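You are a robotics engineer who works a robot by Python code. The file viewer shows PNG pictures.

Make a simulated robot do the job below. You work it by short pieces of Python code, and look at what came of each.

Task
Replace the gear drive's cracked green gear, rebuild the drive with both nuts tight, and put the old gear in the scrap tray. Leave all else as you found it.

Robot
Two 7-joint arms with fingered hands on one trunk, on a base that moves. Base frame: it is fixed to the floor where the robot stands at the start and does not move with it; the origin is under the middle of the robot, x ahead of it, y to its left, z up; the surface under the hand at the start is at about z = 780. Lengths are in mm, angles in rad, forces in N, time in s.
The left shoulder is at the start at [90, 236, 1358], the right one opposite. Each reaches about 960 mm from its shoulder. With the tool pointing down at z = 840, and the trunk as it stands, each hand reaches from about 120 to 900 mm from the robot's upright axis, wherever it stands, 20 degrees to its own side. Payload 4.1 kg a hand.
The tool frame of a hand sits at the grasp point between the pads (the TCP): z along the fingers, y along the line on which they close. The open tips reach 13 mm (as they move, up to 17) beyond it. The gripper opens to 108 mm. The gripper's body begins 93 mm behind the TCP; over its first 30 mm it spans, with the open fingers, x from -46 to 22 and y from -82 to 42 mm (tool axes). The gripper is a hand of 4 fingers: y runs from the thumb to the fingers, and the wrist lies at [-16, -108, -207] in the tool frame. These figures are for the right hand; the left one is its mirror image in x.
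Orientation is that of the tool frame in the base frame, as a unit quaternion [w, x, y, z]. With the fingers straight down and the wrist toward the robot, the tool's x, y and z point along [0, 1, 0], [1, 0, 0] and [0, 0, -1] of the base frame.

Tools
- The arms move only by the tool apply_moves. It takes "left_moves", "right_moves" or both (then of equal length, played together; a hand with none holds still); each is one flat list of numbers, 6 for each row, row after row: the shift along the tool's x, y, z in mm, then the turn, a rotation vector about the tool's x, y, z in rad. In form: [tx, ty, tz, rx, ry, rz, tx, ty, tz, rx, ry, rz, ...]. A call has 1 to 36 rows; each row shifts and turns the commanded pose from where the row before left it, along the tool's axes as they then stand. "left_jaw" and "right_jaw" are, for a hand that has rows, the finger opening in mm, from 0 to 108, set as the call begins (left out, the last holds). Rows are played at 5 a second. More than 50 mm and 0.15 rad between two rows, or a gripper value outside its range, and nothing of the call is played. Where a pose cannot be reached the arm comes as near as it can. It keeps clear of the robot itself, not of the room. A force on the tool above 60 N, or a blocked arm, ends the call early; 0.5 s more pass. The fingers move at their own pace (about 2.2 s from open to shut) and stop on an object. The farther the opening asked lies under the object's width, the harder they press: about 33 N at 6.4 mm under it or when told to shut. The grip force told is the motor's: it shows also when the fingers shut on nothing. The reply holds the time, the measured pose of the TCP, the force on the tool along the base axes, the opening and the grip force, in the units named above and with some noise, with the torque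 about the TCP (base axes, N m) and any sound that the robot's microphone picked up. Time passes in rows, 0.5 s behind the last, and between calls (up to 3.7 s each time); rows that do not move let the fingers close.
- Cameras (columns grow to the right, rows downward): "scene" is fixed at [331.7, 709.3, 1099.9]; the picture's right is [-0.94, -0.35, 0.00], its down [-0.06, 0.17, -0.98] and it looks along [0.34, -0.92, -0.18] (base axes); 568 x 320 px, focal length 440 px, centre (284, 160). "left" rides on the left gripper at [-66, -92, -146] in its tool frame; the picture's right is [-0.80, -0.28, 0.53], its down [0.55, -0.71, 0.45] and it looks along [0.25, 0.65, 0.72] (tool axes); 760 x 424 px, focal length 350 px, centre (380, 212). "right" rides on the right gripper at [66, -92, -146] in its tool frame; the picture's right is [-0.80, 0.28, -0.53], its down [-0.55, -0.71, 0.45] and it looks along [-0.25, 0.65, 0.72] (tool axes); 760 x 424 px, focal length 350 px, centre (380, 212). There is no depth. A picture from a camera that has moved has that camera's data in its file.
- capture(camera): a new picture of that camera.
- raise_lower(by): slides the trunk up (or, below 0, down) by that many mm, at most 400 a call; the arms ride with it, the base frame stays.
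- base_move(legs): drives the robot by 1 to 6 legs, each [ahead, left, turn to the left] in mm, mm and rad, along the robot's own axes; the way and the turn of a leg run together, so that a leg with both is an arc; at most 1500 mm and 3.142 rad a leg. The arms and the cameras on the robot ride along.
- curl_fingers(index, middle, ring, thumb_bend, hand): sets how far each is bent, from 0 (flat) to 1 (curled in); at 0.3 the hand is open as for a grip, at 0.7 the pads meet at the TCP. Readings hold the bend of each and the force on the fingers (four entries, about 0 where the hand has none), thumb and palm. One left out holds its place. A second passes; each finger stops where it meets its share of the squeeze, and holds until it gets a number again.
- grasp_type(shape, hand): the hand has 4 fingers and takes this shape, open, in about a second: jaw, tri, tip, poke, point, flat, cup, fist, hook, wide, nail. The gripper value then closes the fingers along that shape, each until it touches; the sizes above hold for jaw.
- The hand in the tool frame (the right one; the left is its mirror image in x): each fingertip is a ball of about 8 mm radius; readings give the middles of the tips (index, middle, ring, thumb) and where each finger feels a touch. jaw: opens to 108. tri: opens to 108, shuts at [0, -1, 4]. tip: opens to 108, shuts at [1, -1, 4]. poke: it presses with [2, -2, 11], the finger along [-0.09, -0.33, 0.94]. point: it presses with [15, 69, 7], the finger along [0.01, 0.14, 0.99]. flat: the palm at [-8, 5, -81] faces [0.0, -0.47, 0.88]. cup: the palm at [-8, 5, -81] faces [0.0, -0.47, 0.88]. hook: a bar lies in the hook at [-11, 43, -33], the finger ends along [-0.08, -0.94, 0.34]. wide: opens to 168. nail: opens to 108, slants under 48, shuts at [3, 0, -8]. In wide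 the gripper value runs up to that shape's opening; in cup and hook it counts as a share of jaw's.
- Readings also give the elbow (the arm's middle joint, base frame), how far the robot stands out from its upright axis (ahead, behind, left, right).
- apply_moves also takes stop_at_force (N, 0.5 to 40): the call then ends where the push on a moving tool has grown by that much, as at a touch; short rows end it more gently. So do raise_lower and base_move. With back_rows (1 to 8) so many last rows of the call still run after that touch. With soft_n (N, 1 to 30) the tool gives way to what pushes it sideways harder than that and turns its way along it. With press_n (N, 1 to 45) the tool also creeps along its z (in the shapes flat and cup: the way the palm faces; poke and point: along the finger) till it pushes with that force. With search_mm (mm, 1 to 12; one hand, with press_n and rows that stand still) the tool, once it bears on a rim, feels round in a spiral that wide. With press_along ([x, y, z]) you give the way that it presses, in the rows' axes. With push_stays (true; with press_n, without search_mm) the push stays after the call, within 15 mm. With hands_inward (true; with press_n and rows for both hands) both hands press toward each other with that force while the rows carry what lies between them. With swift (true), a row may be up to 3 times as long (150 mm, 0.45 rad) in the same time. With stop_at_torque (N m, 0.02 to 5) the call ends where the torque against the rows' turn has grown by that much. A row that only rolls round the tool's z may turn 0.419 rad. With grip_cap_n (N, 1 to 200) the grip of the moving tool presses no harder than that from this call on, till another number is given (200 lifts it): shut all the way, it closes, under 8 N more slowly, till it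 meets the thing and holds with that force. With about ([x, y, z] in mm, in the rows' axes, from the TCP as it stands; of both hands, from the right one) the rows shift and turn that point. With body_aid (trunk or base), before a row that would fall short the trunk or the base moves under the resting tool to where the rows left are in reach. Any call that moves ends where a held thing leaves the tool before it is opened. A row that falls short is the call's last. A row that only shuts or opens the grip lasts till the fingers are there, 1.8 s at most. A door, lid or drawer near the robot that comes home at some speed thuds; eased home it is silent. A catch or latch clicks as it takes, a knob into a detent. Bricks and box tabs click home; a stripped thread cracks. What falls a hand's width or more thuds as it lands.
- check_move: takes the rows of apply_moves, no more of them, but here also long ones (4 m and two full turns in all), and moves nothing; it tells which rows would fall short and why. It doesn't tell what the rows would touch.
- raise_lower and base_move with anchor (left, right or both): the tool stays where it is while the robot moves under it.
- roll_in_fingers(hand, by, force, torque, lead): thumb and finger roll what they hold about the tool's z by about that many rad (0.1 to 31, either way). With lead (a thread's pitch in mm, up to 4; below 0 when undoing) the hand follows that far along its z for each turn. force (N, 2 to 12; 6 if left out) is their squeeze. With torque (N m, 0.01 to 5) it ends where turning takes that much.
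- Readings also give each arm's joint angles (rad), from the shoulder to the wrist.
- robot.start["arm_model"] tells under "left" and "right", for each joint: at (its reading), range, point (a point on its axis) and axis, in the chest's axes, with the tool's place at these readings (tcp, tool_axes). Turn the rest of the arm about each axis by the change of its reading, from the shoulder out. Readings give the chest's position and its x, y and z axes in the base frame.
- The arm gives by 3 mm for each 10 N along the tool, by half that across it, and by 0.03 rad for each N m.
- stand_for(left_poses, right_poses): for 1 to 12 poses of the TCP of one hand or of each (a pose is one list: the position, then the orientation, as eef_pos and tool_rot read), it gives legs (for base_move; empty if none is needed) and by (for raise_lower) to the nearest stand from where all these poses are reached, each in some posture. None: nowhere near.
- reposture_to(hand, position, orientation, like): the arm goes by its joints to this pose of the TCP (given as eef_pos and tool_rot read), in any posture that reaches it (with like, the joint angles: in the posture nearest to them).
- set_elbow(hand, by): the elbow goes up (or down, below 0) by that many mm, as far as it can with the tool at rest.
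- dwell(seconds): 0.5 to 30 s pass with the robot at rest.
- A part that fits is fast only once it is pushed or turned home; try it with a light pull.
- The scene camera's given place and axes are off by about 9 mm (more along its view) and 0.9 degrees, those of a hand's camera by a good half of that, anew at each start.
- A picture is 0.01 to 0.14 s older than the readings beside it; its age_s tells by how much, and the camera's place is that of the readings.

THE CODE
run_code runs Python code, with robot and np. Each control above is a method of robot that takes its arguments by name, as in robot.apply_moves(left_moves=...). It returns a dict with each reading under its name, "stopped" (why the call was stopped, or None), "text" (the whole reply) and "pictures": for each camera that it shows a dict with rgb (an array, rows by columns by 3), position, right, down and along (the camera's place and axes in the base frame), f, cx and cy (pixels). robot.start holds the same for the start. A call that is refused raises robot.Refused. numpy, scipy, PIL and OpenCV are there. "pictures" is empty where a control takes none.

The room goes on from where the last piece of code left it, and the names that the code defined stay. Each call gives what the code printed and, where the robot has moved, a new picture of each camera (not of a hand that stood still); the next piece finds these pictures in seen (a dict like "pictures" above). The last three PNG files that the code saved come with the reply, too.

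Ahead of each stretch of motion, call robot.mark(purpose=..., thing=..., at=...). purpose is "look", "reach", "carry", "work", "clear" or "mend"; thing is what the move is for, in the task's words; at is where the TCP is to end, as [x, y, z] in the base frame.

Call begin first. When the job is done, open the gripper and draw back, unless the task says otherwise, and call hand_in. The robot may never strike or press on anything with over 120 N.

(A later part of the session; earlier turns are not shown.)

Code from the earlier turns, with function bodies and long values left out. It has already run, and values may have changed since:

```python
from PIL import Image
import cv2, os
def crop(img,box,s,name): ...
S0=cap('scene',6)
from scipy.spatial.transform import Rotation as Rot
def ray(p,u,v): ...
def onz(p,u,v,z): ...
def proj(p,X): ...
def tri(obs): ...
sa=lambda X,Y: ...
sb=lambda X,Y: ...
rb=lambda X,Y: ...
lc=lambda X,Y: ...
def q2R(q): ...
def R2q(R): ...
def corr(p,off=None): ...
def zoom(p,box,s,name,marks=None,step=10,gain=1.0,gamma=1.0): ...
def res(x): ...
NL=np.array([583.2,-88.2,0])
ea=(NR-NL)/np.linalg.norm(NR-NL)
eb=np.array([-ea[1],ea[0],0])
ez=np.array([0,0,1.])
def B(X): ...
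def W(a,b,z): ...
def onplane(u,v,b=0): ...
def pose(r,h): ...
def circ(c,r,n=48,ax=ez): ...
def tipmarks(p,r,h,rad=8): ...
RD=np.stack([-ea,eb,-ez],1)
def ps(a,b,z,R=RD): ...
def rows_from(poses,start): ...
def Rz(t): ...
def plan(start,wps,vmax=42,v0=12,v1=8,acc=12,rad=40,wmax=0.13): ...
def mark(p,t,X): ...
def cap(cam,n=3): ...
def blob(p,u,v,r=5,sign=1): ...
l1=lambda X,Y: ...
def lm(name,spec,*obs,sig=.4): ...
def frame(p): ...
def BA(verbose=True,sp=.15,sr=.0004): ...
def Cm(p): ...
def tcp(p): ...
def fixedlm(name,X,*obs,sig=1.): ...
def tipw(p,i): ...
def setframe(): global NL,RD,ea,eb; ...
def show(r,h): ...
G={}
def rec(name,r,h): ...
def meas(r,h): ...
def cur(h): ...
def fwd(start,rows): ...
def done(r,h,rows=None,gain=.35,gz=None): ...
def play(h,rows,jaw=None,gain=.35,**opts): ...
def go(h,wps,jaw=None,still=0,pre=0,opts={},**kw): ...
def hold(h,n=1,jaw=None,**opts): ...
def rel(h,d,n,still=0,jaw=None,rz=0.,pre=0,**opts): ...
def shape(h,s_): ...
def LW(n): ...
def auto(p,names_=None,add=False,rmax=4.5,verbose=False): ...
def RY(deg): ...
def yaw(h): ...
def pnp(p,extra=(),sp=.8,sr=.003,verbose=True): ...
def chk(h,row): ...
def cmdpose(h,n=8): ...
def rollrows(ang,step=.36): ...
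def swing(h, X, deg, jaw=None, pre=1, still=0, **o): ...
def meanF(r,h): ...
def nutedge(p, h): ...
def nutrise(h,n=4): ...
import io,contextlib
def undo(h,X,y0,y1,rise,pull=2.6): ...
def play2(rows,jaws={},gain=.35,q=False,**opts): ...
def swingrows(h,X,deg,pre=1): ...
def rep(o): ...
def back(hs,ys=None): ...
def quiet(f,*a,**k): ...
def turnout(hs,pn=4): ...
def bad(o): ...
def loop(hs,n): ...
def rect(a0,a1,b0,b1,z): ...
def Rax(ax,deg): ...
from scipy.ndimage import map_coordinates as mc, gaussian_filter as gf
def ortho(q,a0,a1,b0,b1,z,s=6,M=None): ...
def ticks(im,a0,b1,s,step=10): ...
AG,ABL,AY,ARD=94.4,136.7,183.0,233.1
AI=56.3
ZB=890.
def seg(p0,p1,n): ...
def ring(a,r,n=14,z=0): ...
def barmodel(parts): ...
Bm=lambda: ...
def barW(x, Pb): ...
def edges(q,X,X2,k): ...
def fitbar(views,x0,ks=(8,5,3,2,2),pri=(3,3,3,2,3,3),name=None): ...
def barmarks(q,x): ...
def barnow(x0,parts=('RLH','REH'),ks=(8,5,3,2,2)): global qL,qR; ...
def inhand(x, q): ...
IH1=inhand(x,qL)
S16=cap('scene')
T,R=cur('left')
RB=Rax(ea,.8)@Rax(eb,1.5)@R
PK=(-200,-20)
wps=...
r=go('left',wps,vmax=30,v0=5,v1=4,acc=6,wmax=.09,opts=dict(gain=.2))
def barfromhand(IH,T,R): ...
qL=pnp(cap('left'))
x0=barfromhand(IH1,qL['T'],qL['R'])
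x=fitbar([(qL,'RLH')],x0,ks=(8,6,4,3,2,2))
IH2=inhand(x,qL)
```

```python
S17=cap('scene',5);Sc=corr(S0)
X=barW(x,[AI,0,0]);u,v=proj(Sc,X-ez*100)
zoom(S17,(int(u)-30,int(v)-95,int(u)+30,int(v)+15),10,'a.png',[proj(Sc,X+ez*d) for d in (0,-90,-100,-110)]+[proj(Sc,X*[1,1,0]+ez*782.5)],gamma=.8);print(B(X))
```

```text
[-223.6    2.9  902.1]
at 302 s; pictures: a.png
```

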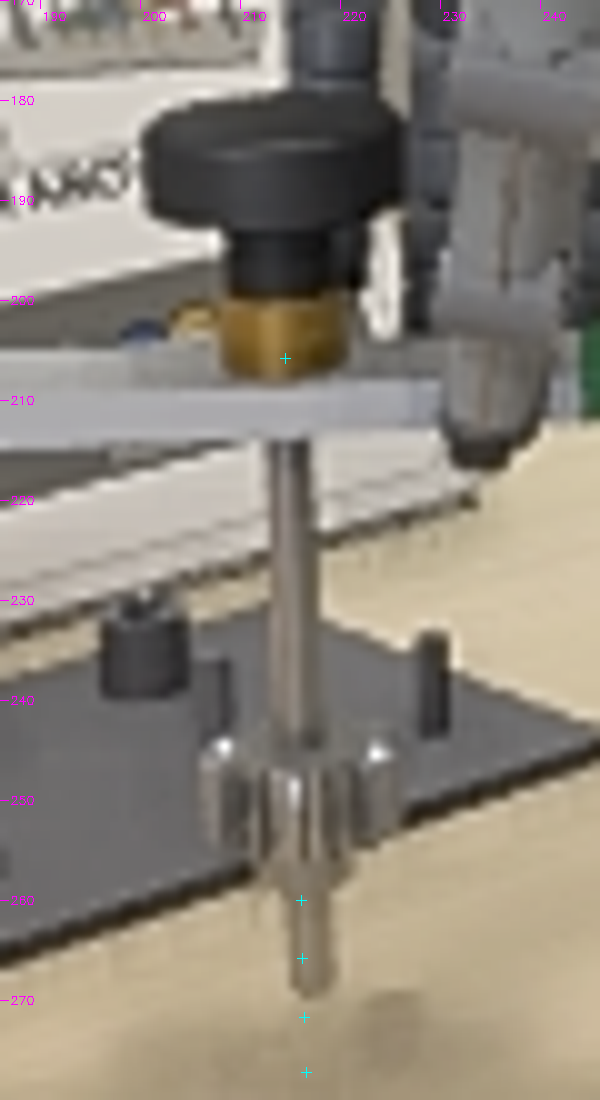

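```python
r=go('left',[(cur('left')[0]-ez*15.2,cur('left')[1])],vmax=5,v0=5,v1=2,acc=1.5,still=3,opts=dict(gain=.2));print(meanF(r,'left'))
def leftbar(IH):
    q=pnp(cap('left'),verbose=False);x=quiet_(fitbar,[(q,'RLH')],barfromhand(IH,q['T'],q['R']),ks=(6,4,3,2,2));print('   bar',np.round(x,1));return inhand(x,q)
def quiet_(f,*a,**k):
    with contextlib.redirect_stdout(io.StringIO()):return f(*a,**k)
IH3=leftbar(IH2)
mark('reach','red gear',W(ARD,0,876))
shape('right','tri')
r=go('right',[(W(ARD+15,0,975),RD,40),(W(ARD,0,925),RD)],jaw=56,v1=6,still=1);print(B(r['right_elbow']))
IH3=leftbar(IH3)
R9=cap('right',4);q9=pnp(R9);S18=cap('scene',4)
zoom(R9,(0,130,440,424),3.2,'a.png',step=20,gamma=.8)
zoom(S18,(300,130,410,240),11,'b.png',gamma=.7)
```

```text
t=303.1 left est=[-200.1  -20.3  887.6] pred=[-200.1  -20.1  887.7] read=[-200.3  -20.8  886.7] cam=[-200.4  -20.9  888. ] rot=[-5.   4.  39.8]
   Fabz=[-0.3  0.1 -1.3] Mabz=[-0.03, -0.03, 0.01] w=25.3 g=15.7 stop=None
   tips [[-11.2, 22.4, 6.9], [8.9, 23.1, 7.9], [28.5, 32.2, -0.6], [0.0, -16.1, 5.1]] ff [7.2, 8.3, 0.0, 0.0, 15.5, 0.0]
   > left_touch: [[-11.4, 18.5, 7.5], [9.3, 18.2, 7.1], -, [0.1, -10.4, 5.1]]
   > stops so far: 1
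[-0.   0.2 -0.9]
   bar [-289.2  -25.    -4.    -0.1    0.4  -40. ]
   in hand: p [-11.3   3.4   1.4] ang [-3.6, -5.06, -0.13]
t=304.0 right est=[374.8 -20.7 985. ] pred=[375.3 -20.2 985.4] read=[374.4 -20.6 984.3] cam=[373.5 -22.7 984.3] rot=[-0.1  0.1 10.2]
   Fabz=[ 0.4  0.7 -0.5] Mabz=[-0.01, 0.02, 0.0] w=101.3 g=0.0 stop=None
   tips [[9.1, 61.4, 3.4], [-9.6, 55.5, 3.8], [-27.5, -7.1, -59.6], [-7.8, -60.6, 1.8]] ff [0.0, 0.1, 0.0, 0.0, 0.0, 0.0]
   > stops so far: 1
t=306.1 right est=[232.7  -0.1 924.9] pred=[233.1  -0.  925. ] read=[231.7  -0.2 925.5] cam=[232.4  -0.2 924. ] rot=[-0.2 -0.2  0.1]
   Fabz=[-0.9  0.7 -0.3] Mabz=[-0.02, -0.01, -0.03] w=55.7 g=0.1 stop=None
   tips [[9.1, 35.9, 4.0], [-9.5, 36.0, 3.9], [-27.1, -7.6, -59.6], [-3.1, -36.0, 3.6]] ff [0.0, 0.0, 0.0, 0.0, 0.1, 0.1]
   > stops so far: 1
[ 430.7 -346.3  978. ]
   bar [-289.8  -24.2   -4.6    0.     0.6  -39.9]
   in hand: p [-11.3   3.4   1.4] ang [-3.59, -4.94, -0.12]
pnp n 7 cost 2.0 TCP [232.6  -0.5 925.4] rot [-0.14, -0.28, 0.26]
at 306 s; pictures: scene, right, left, a.png, b.png
```

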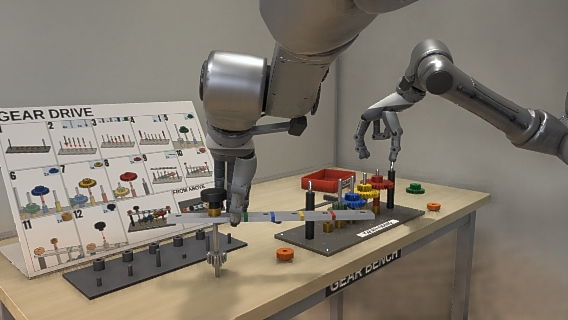

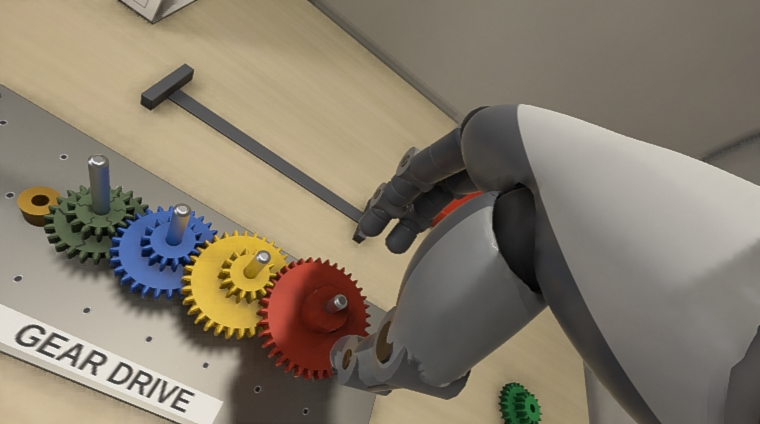

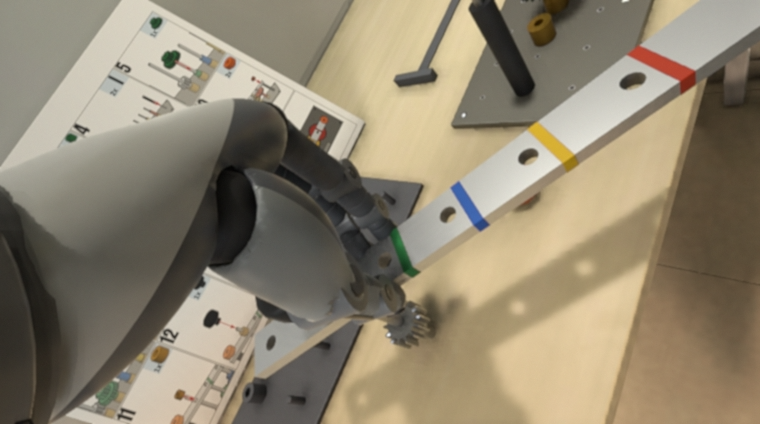

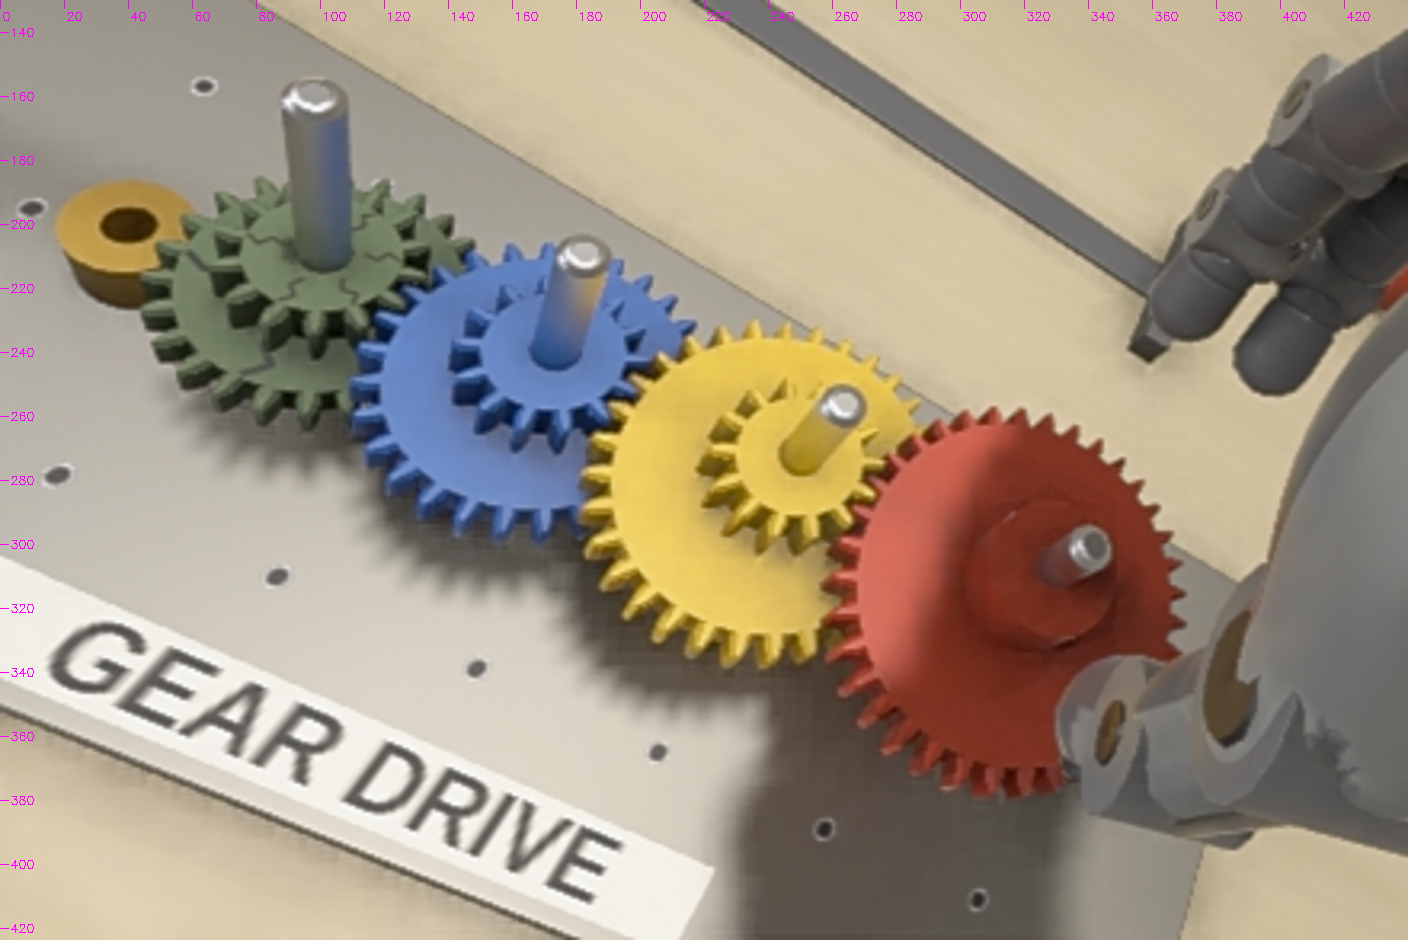

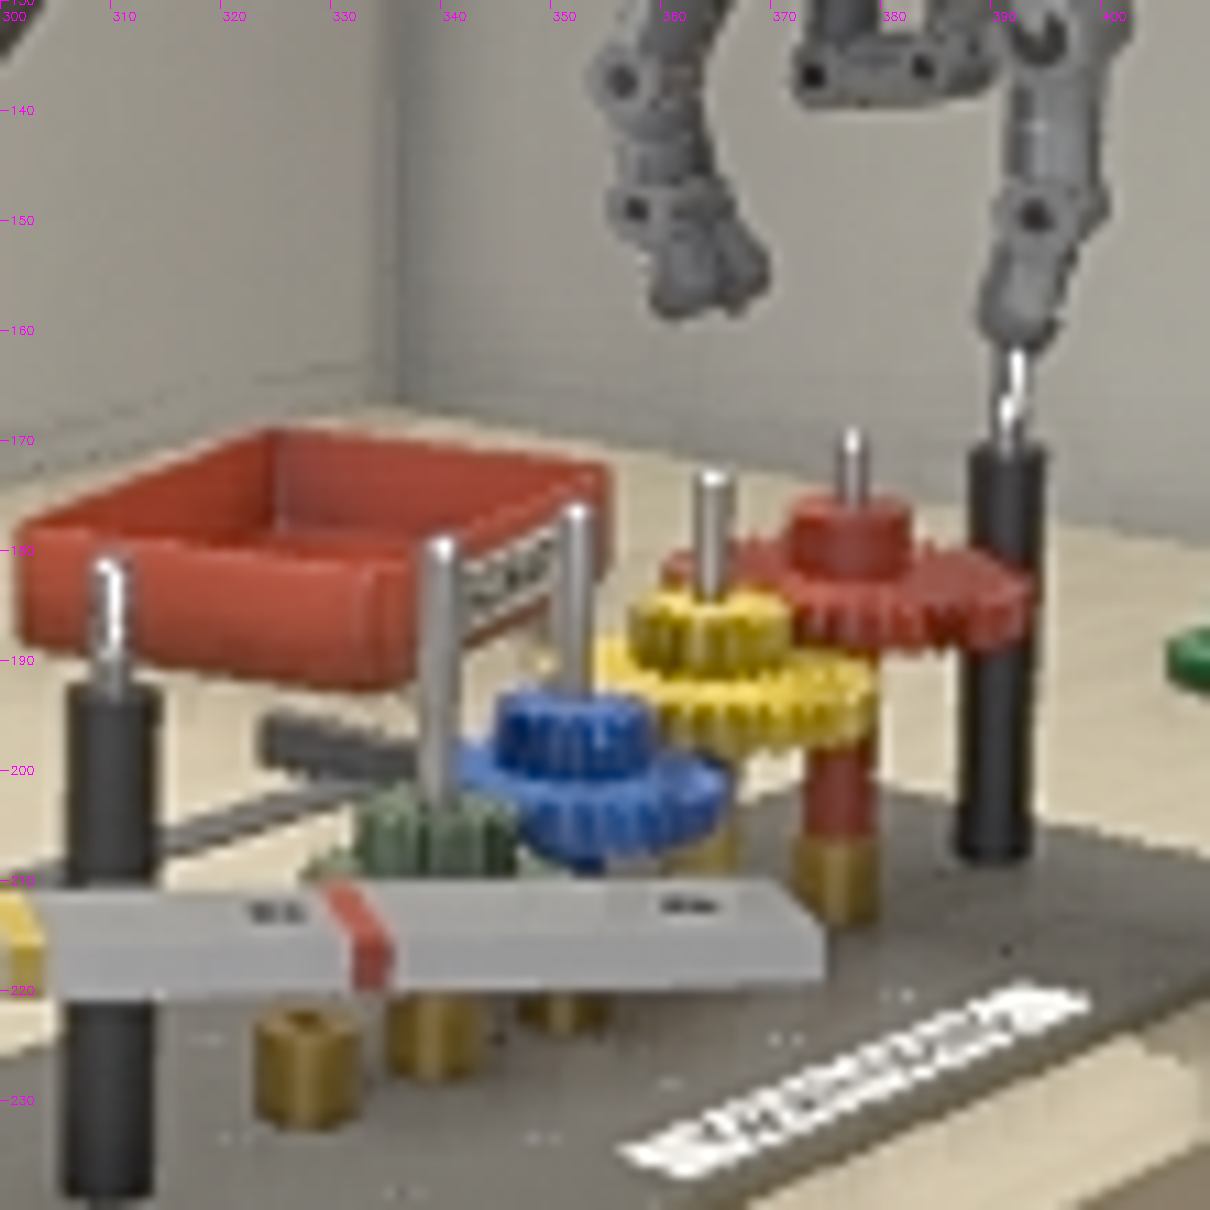

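```python
Sc=corr(S0)
def zon(q,a,b,u,v):
    zs=np.arange(780,910,.05);e=np.linalg.norm(proj(q,W(a,b,0)+zs[:,None]*ez)-[u,v],axis=1);i=e.argmin();return round(zs[i],1),round(e[i],1)
for n,a,(X_,Y_) in [('g shaft',AG,(314,95)),('b shaft',ABL,(583,252)),('y shaft',AY,(843,402)),('r shaft',ARD,(1093,547)),('bush',AI,(129,225))]:
    print(n,zon(q9,a,0,X_/3.2,130+Y_/3.2))
for k,(u,v) in {'g top':(340,203.5),'b top':(352,193.8),'b pin bot':(352,199.8),'y top':(364.6,184.8),'y pin bot':(364.5,190.8),'red top':(377.3,175.7),'red wheel top':(377.2,181.7),'bush':(327.9,222.7)}.items(): print(k,onplane(u,v)[0])
def orth(q,a,b,z,r=42,s=6):
    im=ortho(q,a-r,a+r,b-r,b+r,z,s);c=int(r*s);cv2.drawMarker(im,(c,c),(0,255,255),cv2.MARKER_CROSS,12,1)
    for rr in (16,):cv2.circle(im,(c,c),int(rr*s),(0,255,255),1,cv2.LINE_AA)
    return im
ims=[orth(q9,a,0,z,40,5) for a,z in ((AG,839),(ABL,853),(AY,866.5),(ARD,879))]
ims2=[orth(q9,a,0,z,40,5) for a,z in ((AG,825),(ABL,839),(AY,852.5),(ARD,866))]
Image.fromarray(np.vstack([np.hstack(ims),np.hstack(ims2)])).save('a.png')
```

```text
g shaft (np.float64(894.1), np.float64(0.2))
b shaft (np.float64(894.1), np.float64(0.9))
y shaft (np.float64(893.6), np.float64(1.3))
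r shaft (np.float64(893.6), np.float64(0.1))
bush (np.float64(808.7), np.float64(0.3))
g top [ 94.9   0.  841.7]
b top [136.5  -0.  854.9]
b pin bot [137.2  -0.  841.4]
y top [183.   -0.  866.8]
y pin bot [183.4  -0.  853. ]
red top [233.    0.  879.7]
red wheel top [233.6  -0.  865.5]
bush [ 55.9   0.  809. ]
at 306 s; pictures: a.png
```

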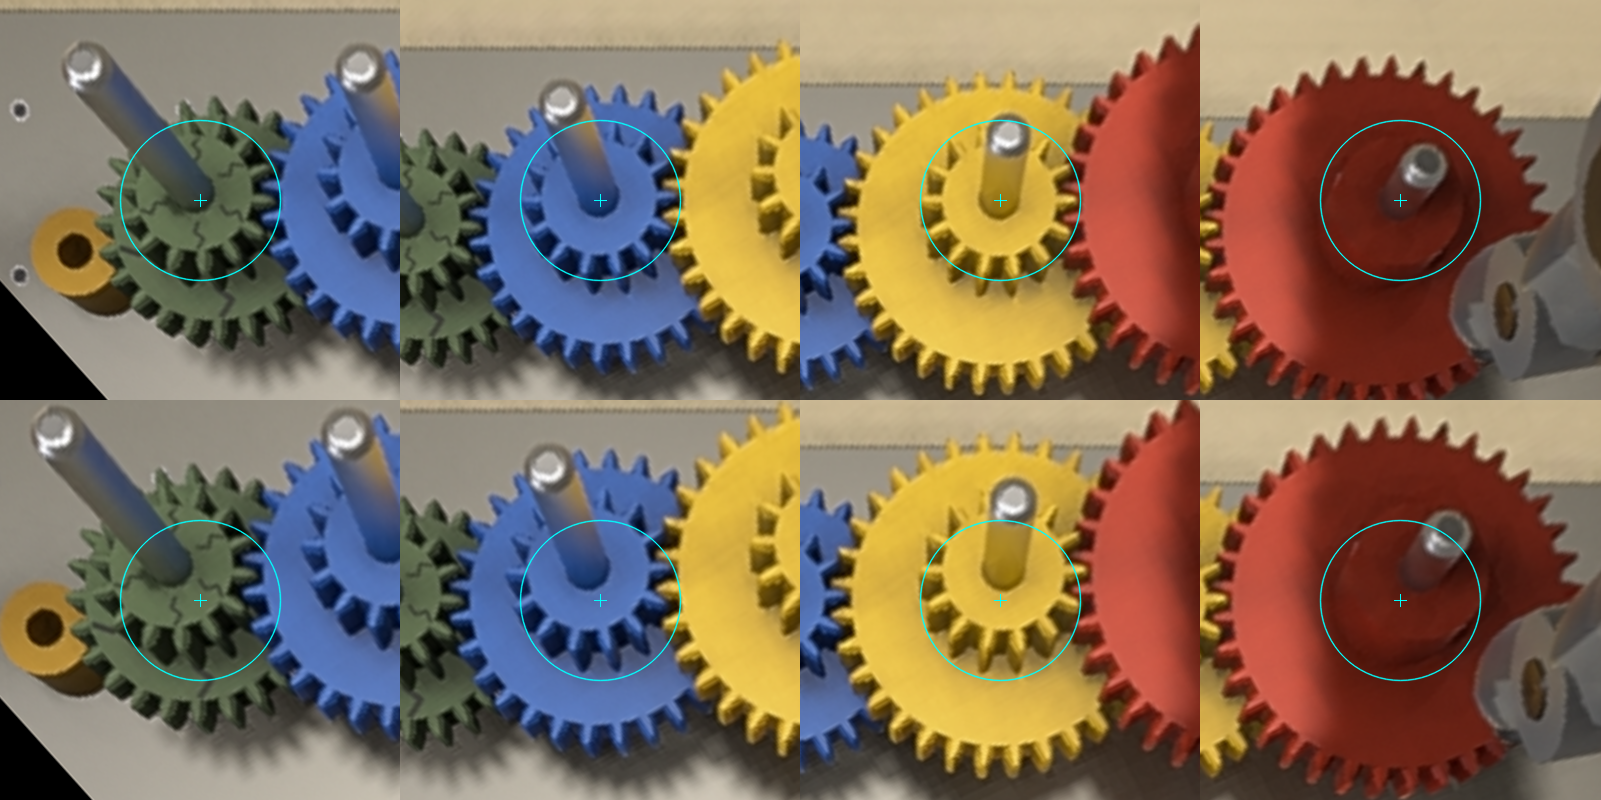

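```python
from scipy.optimize import minimize
NT=dict(g=24,b=28,y=32,r=36);AX=dict(g=AG,b=ABL,y=AY,r=ARD);ZT=dict(g=841.5,b=854.3,y=866.8,r=879.5)
def teeth(N,ph,wr=3.3,wt=1.2,ts=(.15,.4,.65,.9)):
    # flank points and their normals in the gear's plane; ph in degrees from +a, counter-clockwise from above
    r0,r1=N-2.3,N+1.9;P_=[];Nn=[]
    for k in range(N):
        t=np.radians(ph)+2*np.pi*k/N;e=np.array([np.cos(t),np.sin(t)]);n=np.array([-e[1],e[0]])
        for sg in(1,-1):
            for f in ts:P_.append(e*(r0+(r1-r0)*f)+sg*n*(wr+(wt-wr)*f)/2);Nn.append(sg*n+e*.25)
    return np.array(P_),np.array(Nn)
def outline(N,ph,c,z,M=None):
    P_=[]
    for k in range(N):
        t=np.radians(ph)+2*np.pi*k/N;e=np.array([np.cos(t),np.sin(t)]);n=np.array([-e[1],e[0]])
        P_+=[e*(N-2.3)-n*1.65,e*(N+1.9)-n*.6,e*(N+1.9)+n*.6,e*(N-2.3)+n*1.65]
    P_=np.array(P_+P_[:1])+c;return NL+P_[:,:1]*ea+P_[:,1:]*eb+z*ez
def tscore(q,N,ph,c,z):
    P_,Nn=teeth(N,ph);im=q.setdefault('lg',np.log(gf(q['rgb'].astype(float),(.5,.5,0))+12))
    def smp(Q):
        u=proj(q,NL+(Q[:,:1]+c[0])*ea+(Q[:,1:]+c[1])*eb+z*ez)-.5
        return np.stack([mc(im[...,k],[u[:,1],u[:,0]],order=1,mode='nearest') for k in range(3)],-1)
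    i_,o_=smp(P_-Nn*.45),smp(P_+Nn*.45)
    face=np.median(smp(P_/np.linalg.norm(P_,axis=1)[:,None]*(N-4.)),0)
    w=np.exp(-.5*(np.linalg.norm(i_-face,axis=1)/.45)**2)
    return np.mean(np.minimum(np.linalg.norm(i_-o_,axis=1),.6)*w)
def fitring(q,N,c,z,dc=1.0,ph0=None):
    p=360/N;best=[]
    for da in np.arange(-dc,dc+.01,.5):
        for db in np.arange(-dc,dc+.01,.5):
            for ph in (np.arange(0,p,p/10) if ph0 is None else [ph0]):best.append((tscore(q,N,ph,np.array(c)+[da,db],z),ph,da,db))
    best.sort(reverse=True);b_=best[0]
    s_=minimize(lambda x:-tscore(q,N,x[0],np.array(c)+x[1:],z),b_[1:],method='Nelder-Mead',options=dict(initial_simplex=np.array(b_[1:])+np.vstack([np.zeros(3),np.diag([p/12,.3,.3])]),xatol=.03,fatol=1e-4))
    return s_.x[0]%p,np.array(c)+s_.x[1:],-s_.fun,np.median([x[0] for x in best])
def meshgap(php,Nw,phw):
    # pinion (14) on the left, wheel on the right: offset along the pitch line from the middle of the gap, mm
    s=np.radians(php)*14+np.radians(phw-180)*Nw;P_=2*np.pi
    return (s-P_/2+P_/2)%P_-P_/2 if False else ((s-np.pi)+np.pi)%P_-np.pi
PH0={};mk=[]
for k in 'gbyr':
    for N,z in ((NT[k],ZT[k]-14),(14,ZT[k])):
        if k=='r' and N==14:continue
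        ph,c,sc,md=fitring(q9,N,(AX[k],0),z);PH0[k,N]=ph;print(k,N,round(ph,2),(c-[AX[k],0]).round(2).tolist(),round(sc,3),round(md,3));mk.append(proj(q9,outline(N,ph,c,z)))
zoom(R9,(30,170,390,390),4.2,'a.png',mk,step=20,gamma=.8)
for a_,b_ in ('gb','by','yr'):
    s=np.radians(PH0[a_,14])*14+np.radians(PH0[b_,NT[b_]]-180)*NT[b_];print(a_,b_,round(s%(2*np.pi)-np.pi,2))
for k in 'gby':print(k,round((PH0[k,14]-PH0[k,NT[k]])%(360/np.lcm(14,NT[k])),2),round(360/np.lcm(14,NT[k]),2))
```

```text
g 24 0.65 [-0.31, 0.36] 0.257 0.113
g 14 21.08 [-0.59, 0.04] 0.277 0.114
b 28 7.97 [0.0, 0.4] 0.223 0.08
b 14 2.25 [-0.45, 0.65] 0.269 0.098
y 32 5.23 [0.0, 0.12] 0.227 0.078
y 14 0.44 [-0.53, 0.24] 0.265 0.113
r 36 5.18 [-0.98, -1.33] 0.238 0.106
g b -0.38
b y 0.33
y r 0.22
g 1.15 2.14
b 7.13 12.86
y 0.03 1.61
at 306 s; pictures: a.png
```

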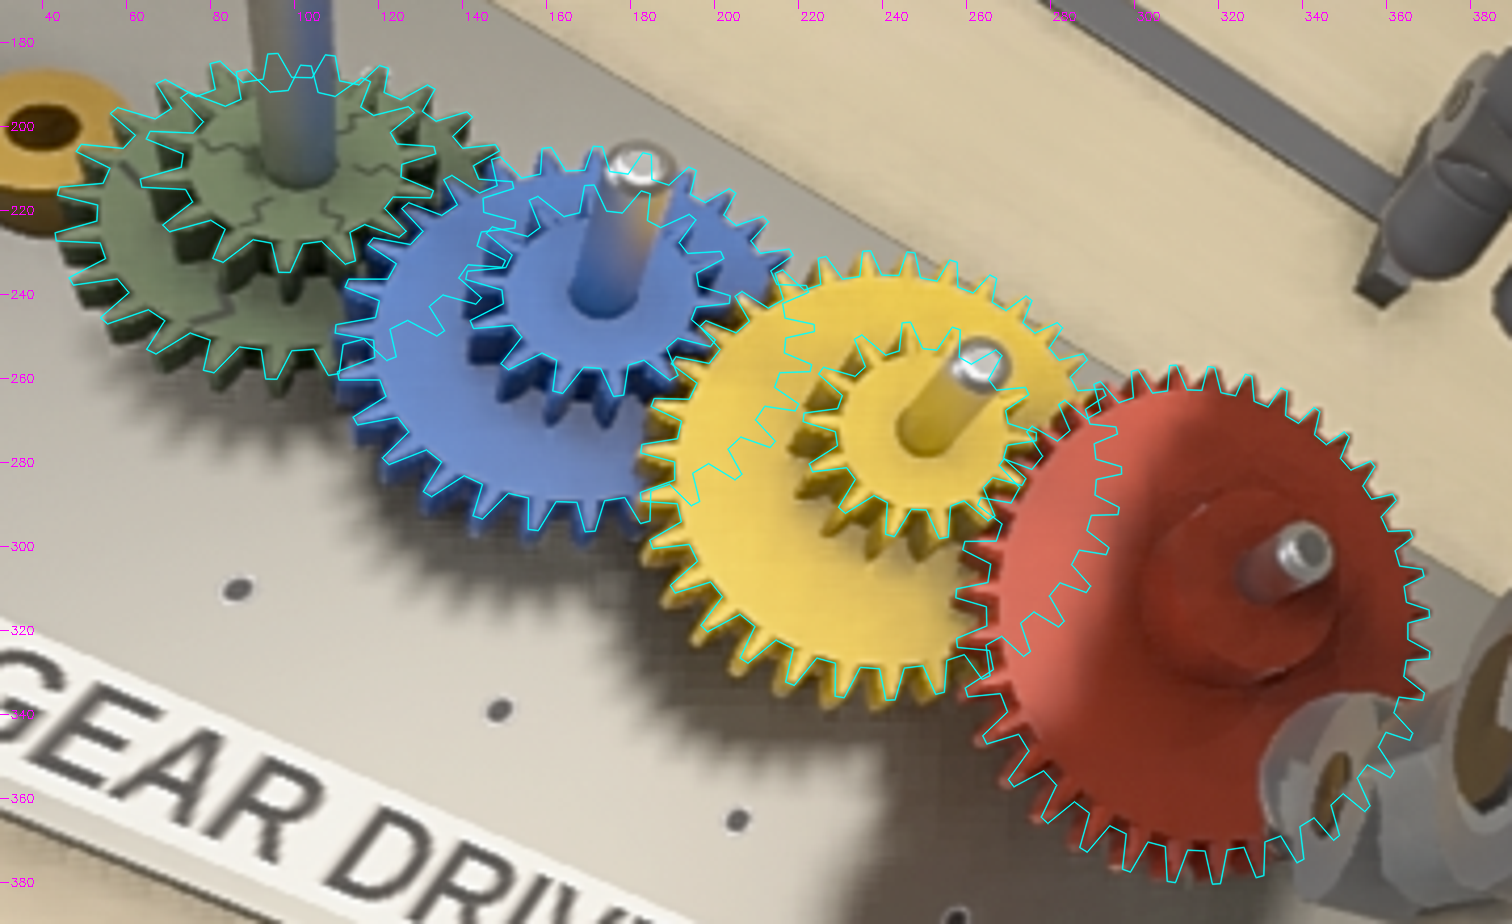

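```python
def gripgear(k,yw=0,open_=46,cap_=12,dz=2.3):
    R=RY(yw);X=W(AX[k],0,ZT[k]-dz)-R[:,1]*1.3
    r=go('right',[(X+ez*14,R,8),(X,R)],jaw=open_,vmax=16,v0=10,v1=4,acc=6,opts=dict(grip_cap_n=cap_))
    r=hold('right',1,jaw=10,gain=0);return r
r=gripgear('r',dz=2.0)
R10=cap('right',3);q10=pnp(R10);S19=cap('scene')
zoom(R10,(260,190,460,370),6,'a.png',step=20,gamma=.8)
zoom(S19,(345,140,410,215),14,'b.png',gamma=.7)
```

```text
t=307.4 right est=[233.3  -1.1 877.6] pred=[233.1  -1.3 877.5] read=[232.8  -0.2 878. ] cam=[234.3  -1.1 877.4] rot=[-0.1 -0.2  0.2]
   Fabz=[-0.1 -0.2  0.1] Mabz=[0.01, -0.02, -0.04] w=46.5 g=0.1 stop=None
   tips [[9.0, 30.4, 4.2], [-10.4, 30.1, 4.2], [-27.1, -7.6, -59.6], [-2.2, -30.9, 2.8]] ff [0.0, 0.1, 0.0, 0.0, 0.0, 0.0]
   > stops so far: 1
t=308.9 right est=[233.3  -1.1 877.6] pred=[233.3  -1.1 877.6] read=[233.2  -0.1 877.7] cam=[234.7  -1.  877.1] rot=[-0.2 -0.2  0.2]
   Fabz=[-0.1  0.5  0.5] Mabz=[0.03, 0.01, 0.0] w=18.3 g=12.2 stop=None
   tips [[9.7, 15.0, 4.4], [-9.1, 14.6, 3.8], [-25.9, -7.5, -65.2], [-1.0, -17.6, 2.8]] ff [6.1, 5.2, 0.1, 0.1, 10.8, 0.0]
   > right_touch: [[7.4, 11.2, 3.8], [-6.6, 10.3, 4.2], -, [0.9, -12.7, 2.2]]
   > stops so far: 1
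pnp n 6 cost 1.5 TCP [234.1  -2.  877.7] rot [-0.03, -0.2, 0.27]
at 309 s; pictures: scene, right, a.png, b.png
```

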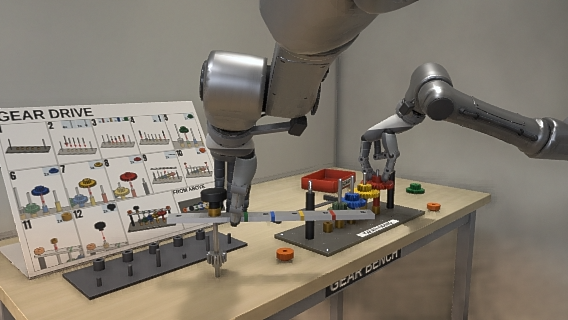

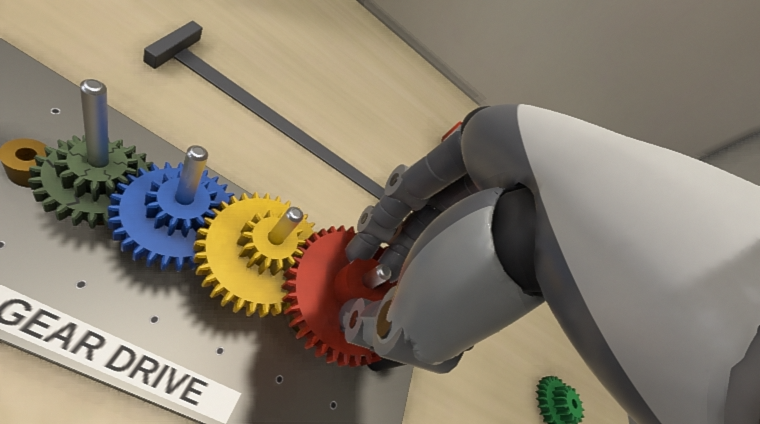

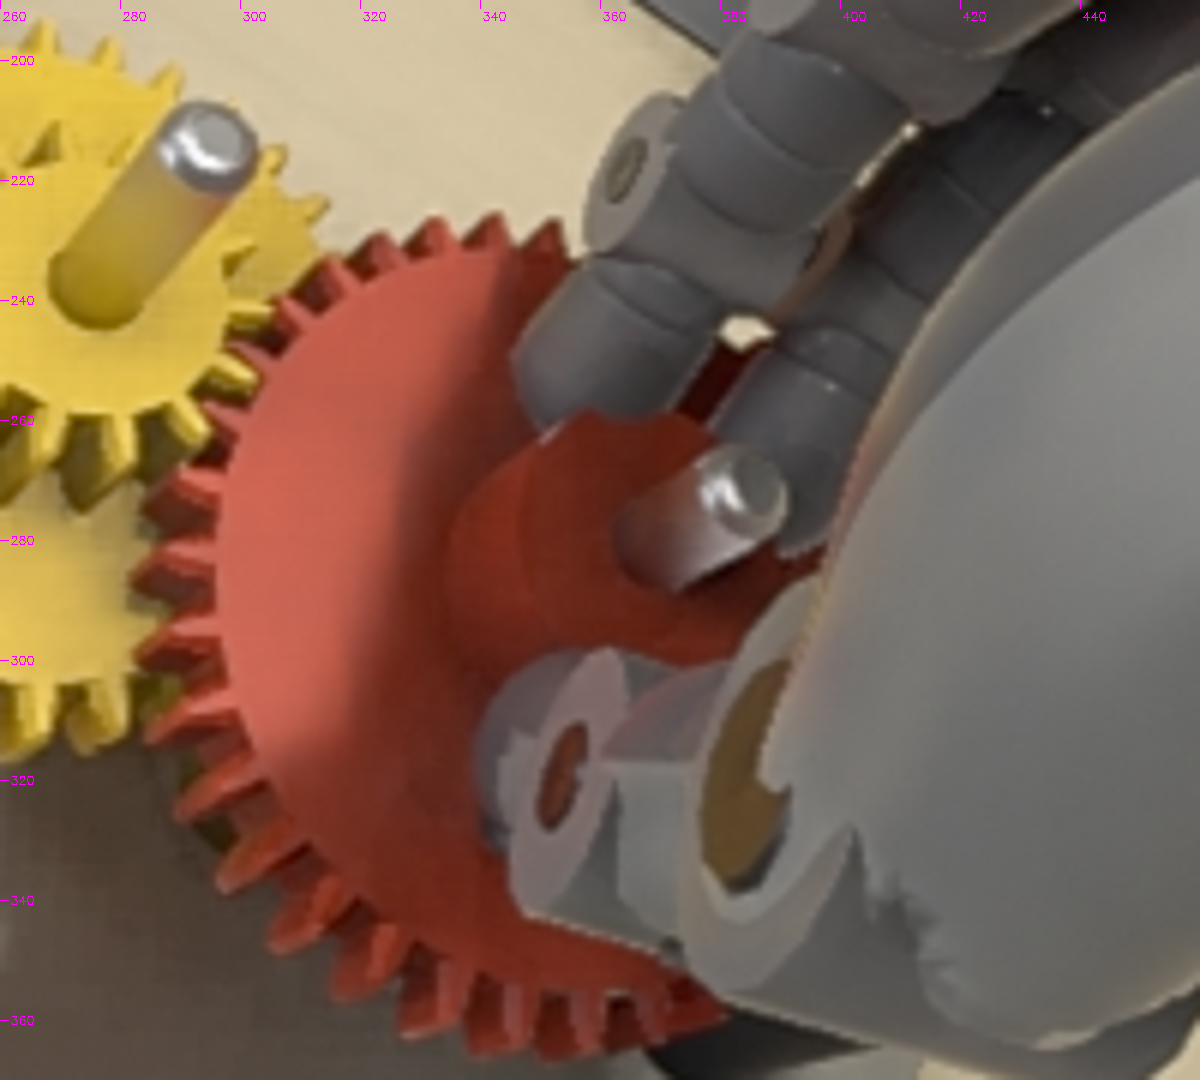

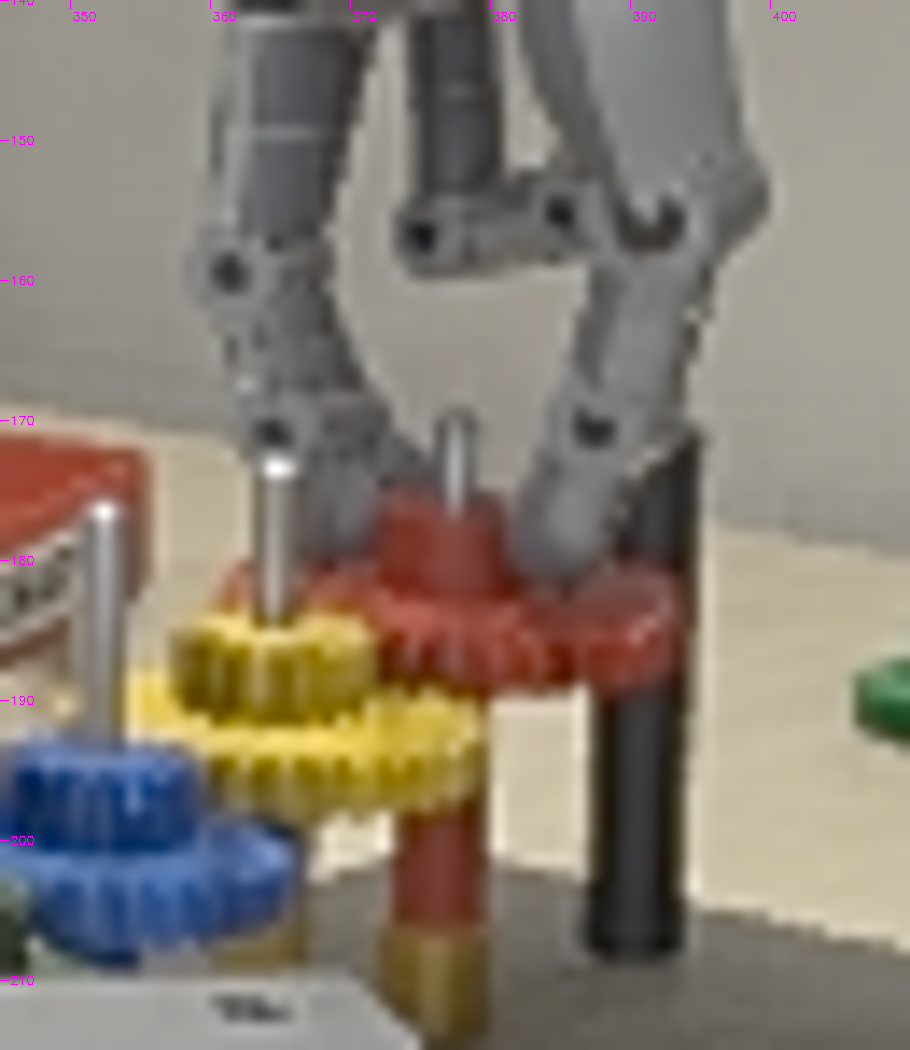

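```python
G['r']=dict(T=cur('right')[0],R=cur('right')[1],q=q10)
SPOT=dict(r=(452,-55),y=(388,22),b=(392,112),g=(470,140))
mark('carry','red gear',W(*SPOT['r'],804))
r=rel('right',ez*50,10,gain=.2,stop_at_force=5)
R11=cap('right',3);q11r=pnp(R11);S19=cap('scene')
zoom(R11,(260,190,460,370),6,'a.png',step=20,gamma=.8)
zoom(S19,(335,130,410,225),12,'b.png',gamma=.7)
```

```text
t=312.2 right est=[233.3  -1.  927.3] pred=[233.3  -1.1 927.6] read=[232.4  -1.  926.4] cam=[234.3  -0.8 926.4] rot=[0.1 0.1 0.2]
   Fabz=[ 1.  -0.1 -0.3] Mabz=[-0.03, 0.02, 0.03] w=18.1 g=7.8 stop=None
   tips [[9.6, 15.8, 3.9], [-10.2, 15.7, 3.6], [-28.2, -3.6, -70.9], [-0.9, -18.7, 2.6]] ff [4.4, 3.2, 0.1, 0.1, 7.6, 0.0]
   > right_touch: [[7.7, 10.1, 5.0], [-6.8, 9.6, 3.8], -, [1.8, -13.0, 3.1]]
   > stops so far: 1
pnp n 6 cost 2.3 TCP [233.5  -1.9 927.3] rot [0.25, 0.1, 0.24]
at 312 s; pictures: scene, right, a.png, b.png
```

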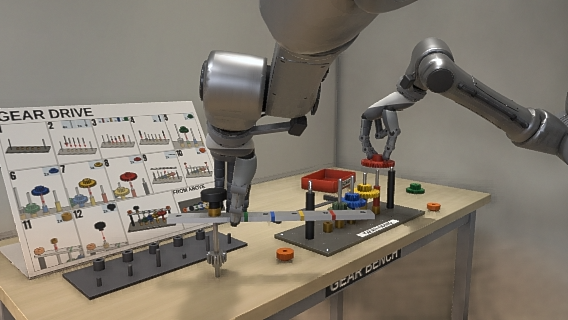

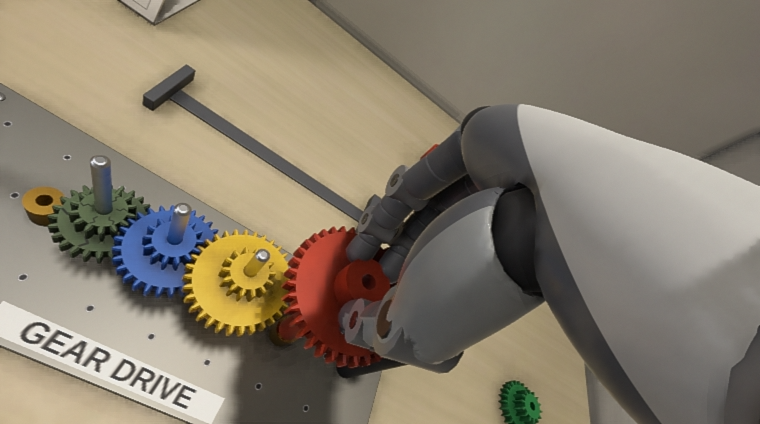

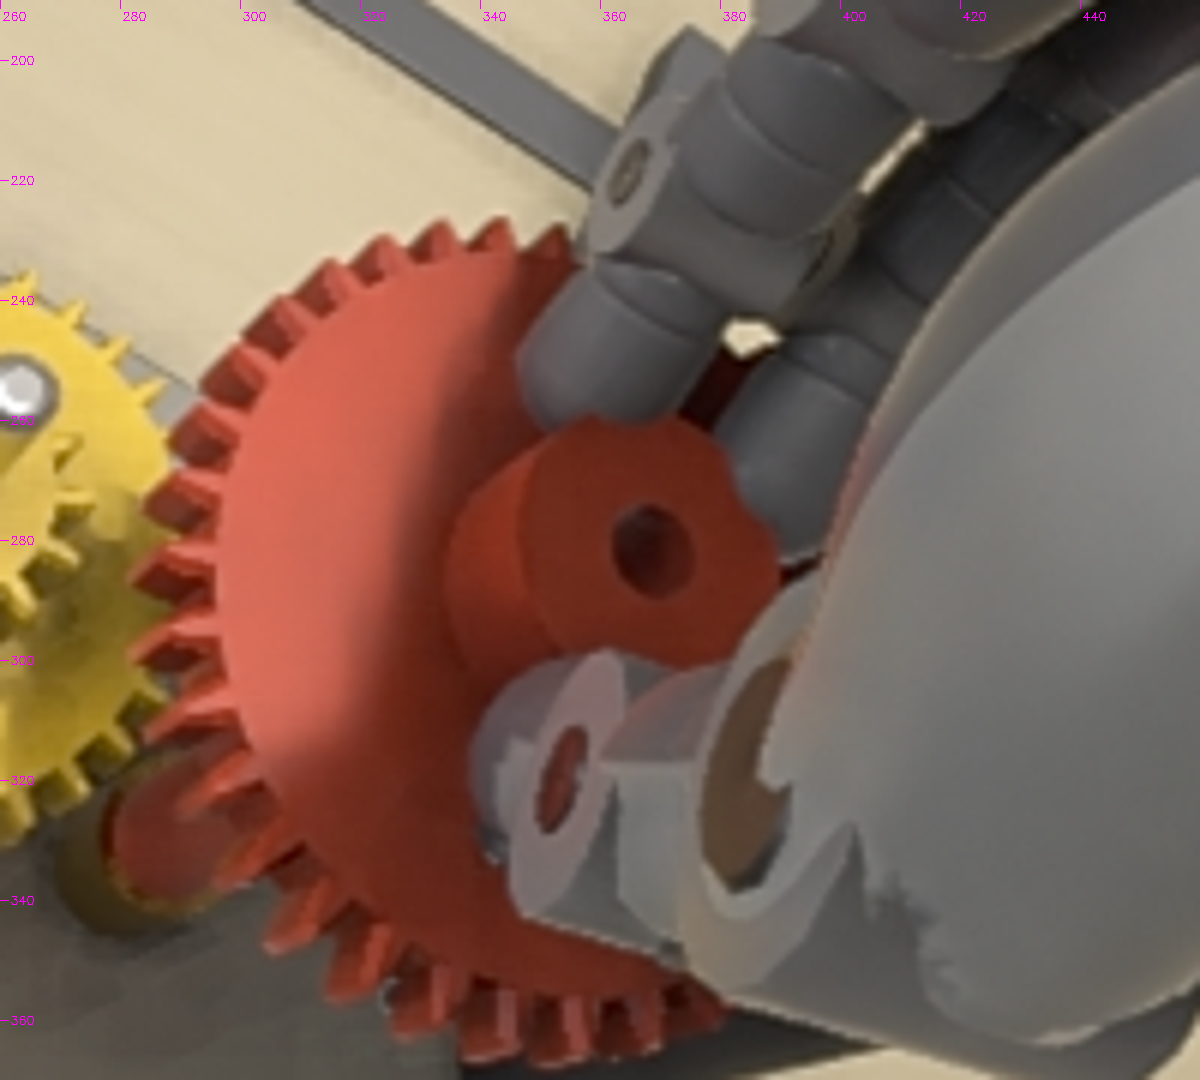

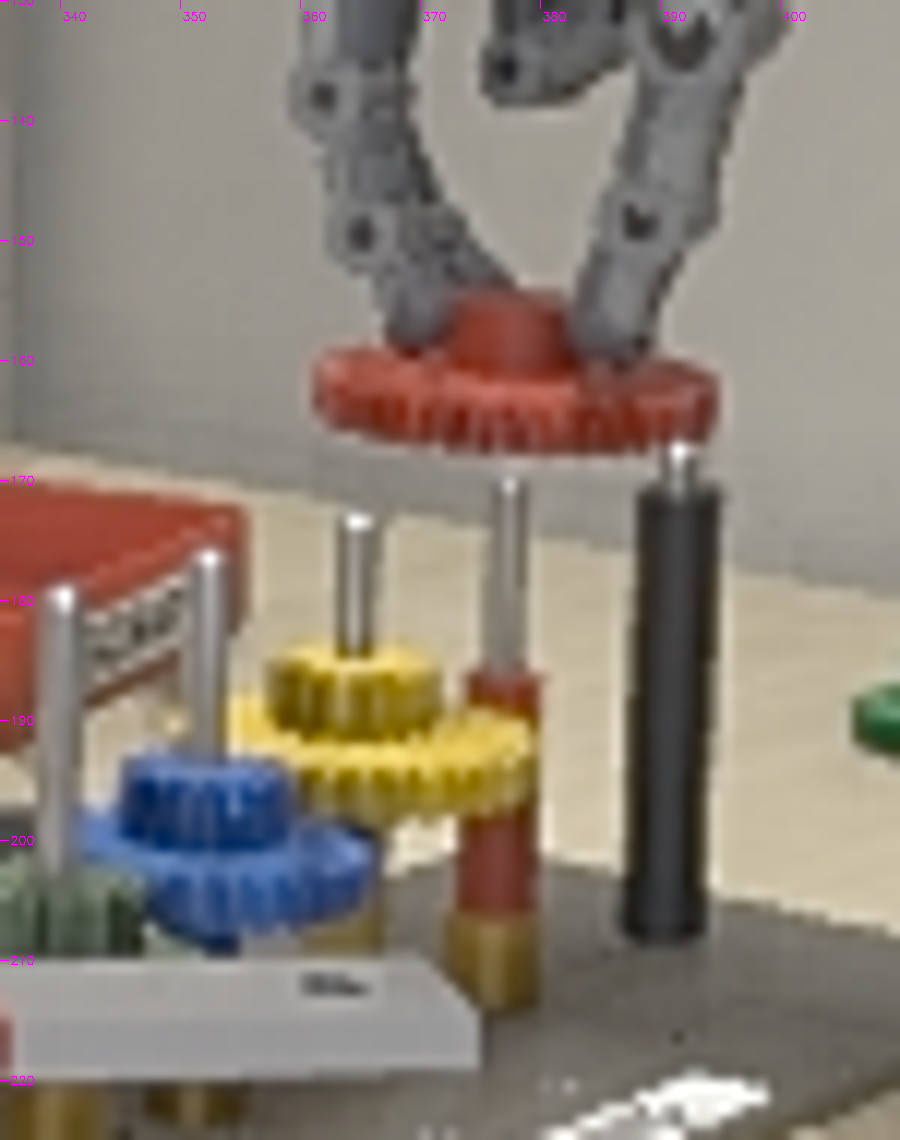

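```python
def setdown(k,yw,zt,zc=948):
    T,R=cur('right');S_=SPOT[k];Rn=RY(yw)
    r=go('right',[(W(*B(T)[:2],zc),R,14),(W(S_[0]-10,S_[1],zc),Rn,60),(W(*S_,860),Rn,15),(W(*S_,zt+7),Rn)],v0=8,v1=5)
    print('elbow',B(r['right_elbow']))
    if r['stopped'] or 'leant' in r['text']:return r
    r=rel('right',-ez*12,6,stop_at_force=2)
    G[k].update(Tp=cur('right')[0],Rp=cur('right')[1]);return r
r=setdown('r',20,805)
R12=cap('right',3);zoom(R12,(260,190,460,370),6,'a.png',step=20,gamma=.8)
```

```text
t=315.1 right est=[452.6 -55.3 811.6] pred=[452. -55. 812.] read=[453.5 -55.9 811.2] cam=[453.9 -55.8 810.6] rot=[ 0.1 -0.2 20.1]
   Fabz=[-0.  -0.2  0. ] Mabz=[-0.02, 0.0, -0.02] w=16.1 g=8.1 stop=None
   tips [[10.2, 15.4, 5.3], [-9.7, 14.2, 3.9], [-28.2, -3.6, -70.9], [-0.5, -17.4, 2.6]] ff [5.0, 3.1, 0.0, 0.0, 7.6, 0.0]
   > right_touch: [[8.1, 11.2, 5.2], [-6.9, 10.3, 3.2], -, [1.6, -12.3, 1.9]]
   > stops so far: 1
elbow [ 495.6 -493.7 1003.1]
t=316.8 right est=[453.3 -55.2 804.3] pred=[452.6 -55.3 799.6] read=[453.5 -55.1 805.4] cam=[453.4 -55.2 803.1] rot=[ 0.1 -0.2 20.1]
   Fabz=[ 0.9  0.1 -0.9] Mabz=[0.02, 0.01, 0.02] w=18.5 g=8.7 stop=stopped in row 6 (right hand): the force on the tool changed by as much as was asked; the commanded pose now lies on the row's line, as far along as the tool got
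   tips [[8.7, 15.1, 4.0], [-9.7, 14.2, 3.9], [-28.2, -3.6, -70.9], [-0.7, -19.2, 2.9]] ff [5.7, 3.8, 0.1, 0.0, 8.3, 0.0]
   > right_touch: [[8.1, 9.2, 4.1], [-7.3, 10.3, 4.2], -, [1.2, -12.8, 2.9]]
   > stops so far: 1
   > stopped in row 6 (right hand): the force on the tool changed by as much as was asked; the commanded pose now lies on the row's line, as far along as the tool got
at 317 s; pictures: scene, right, a.png
```

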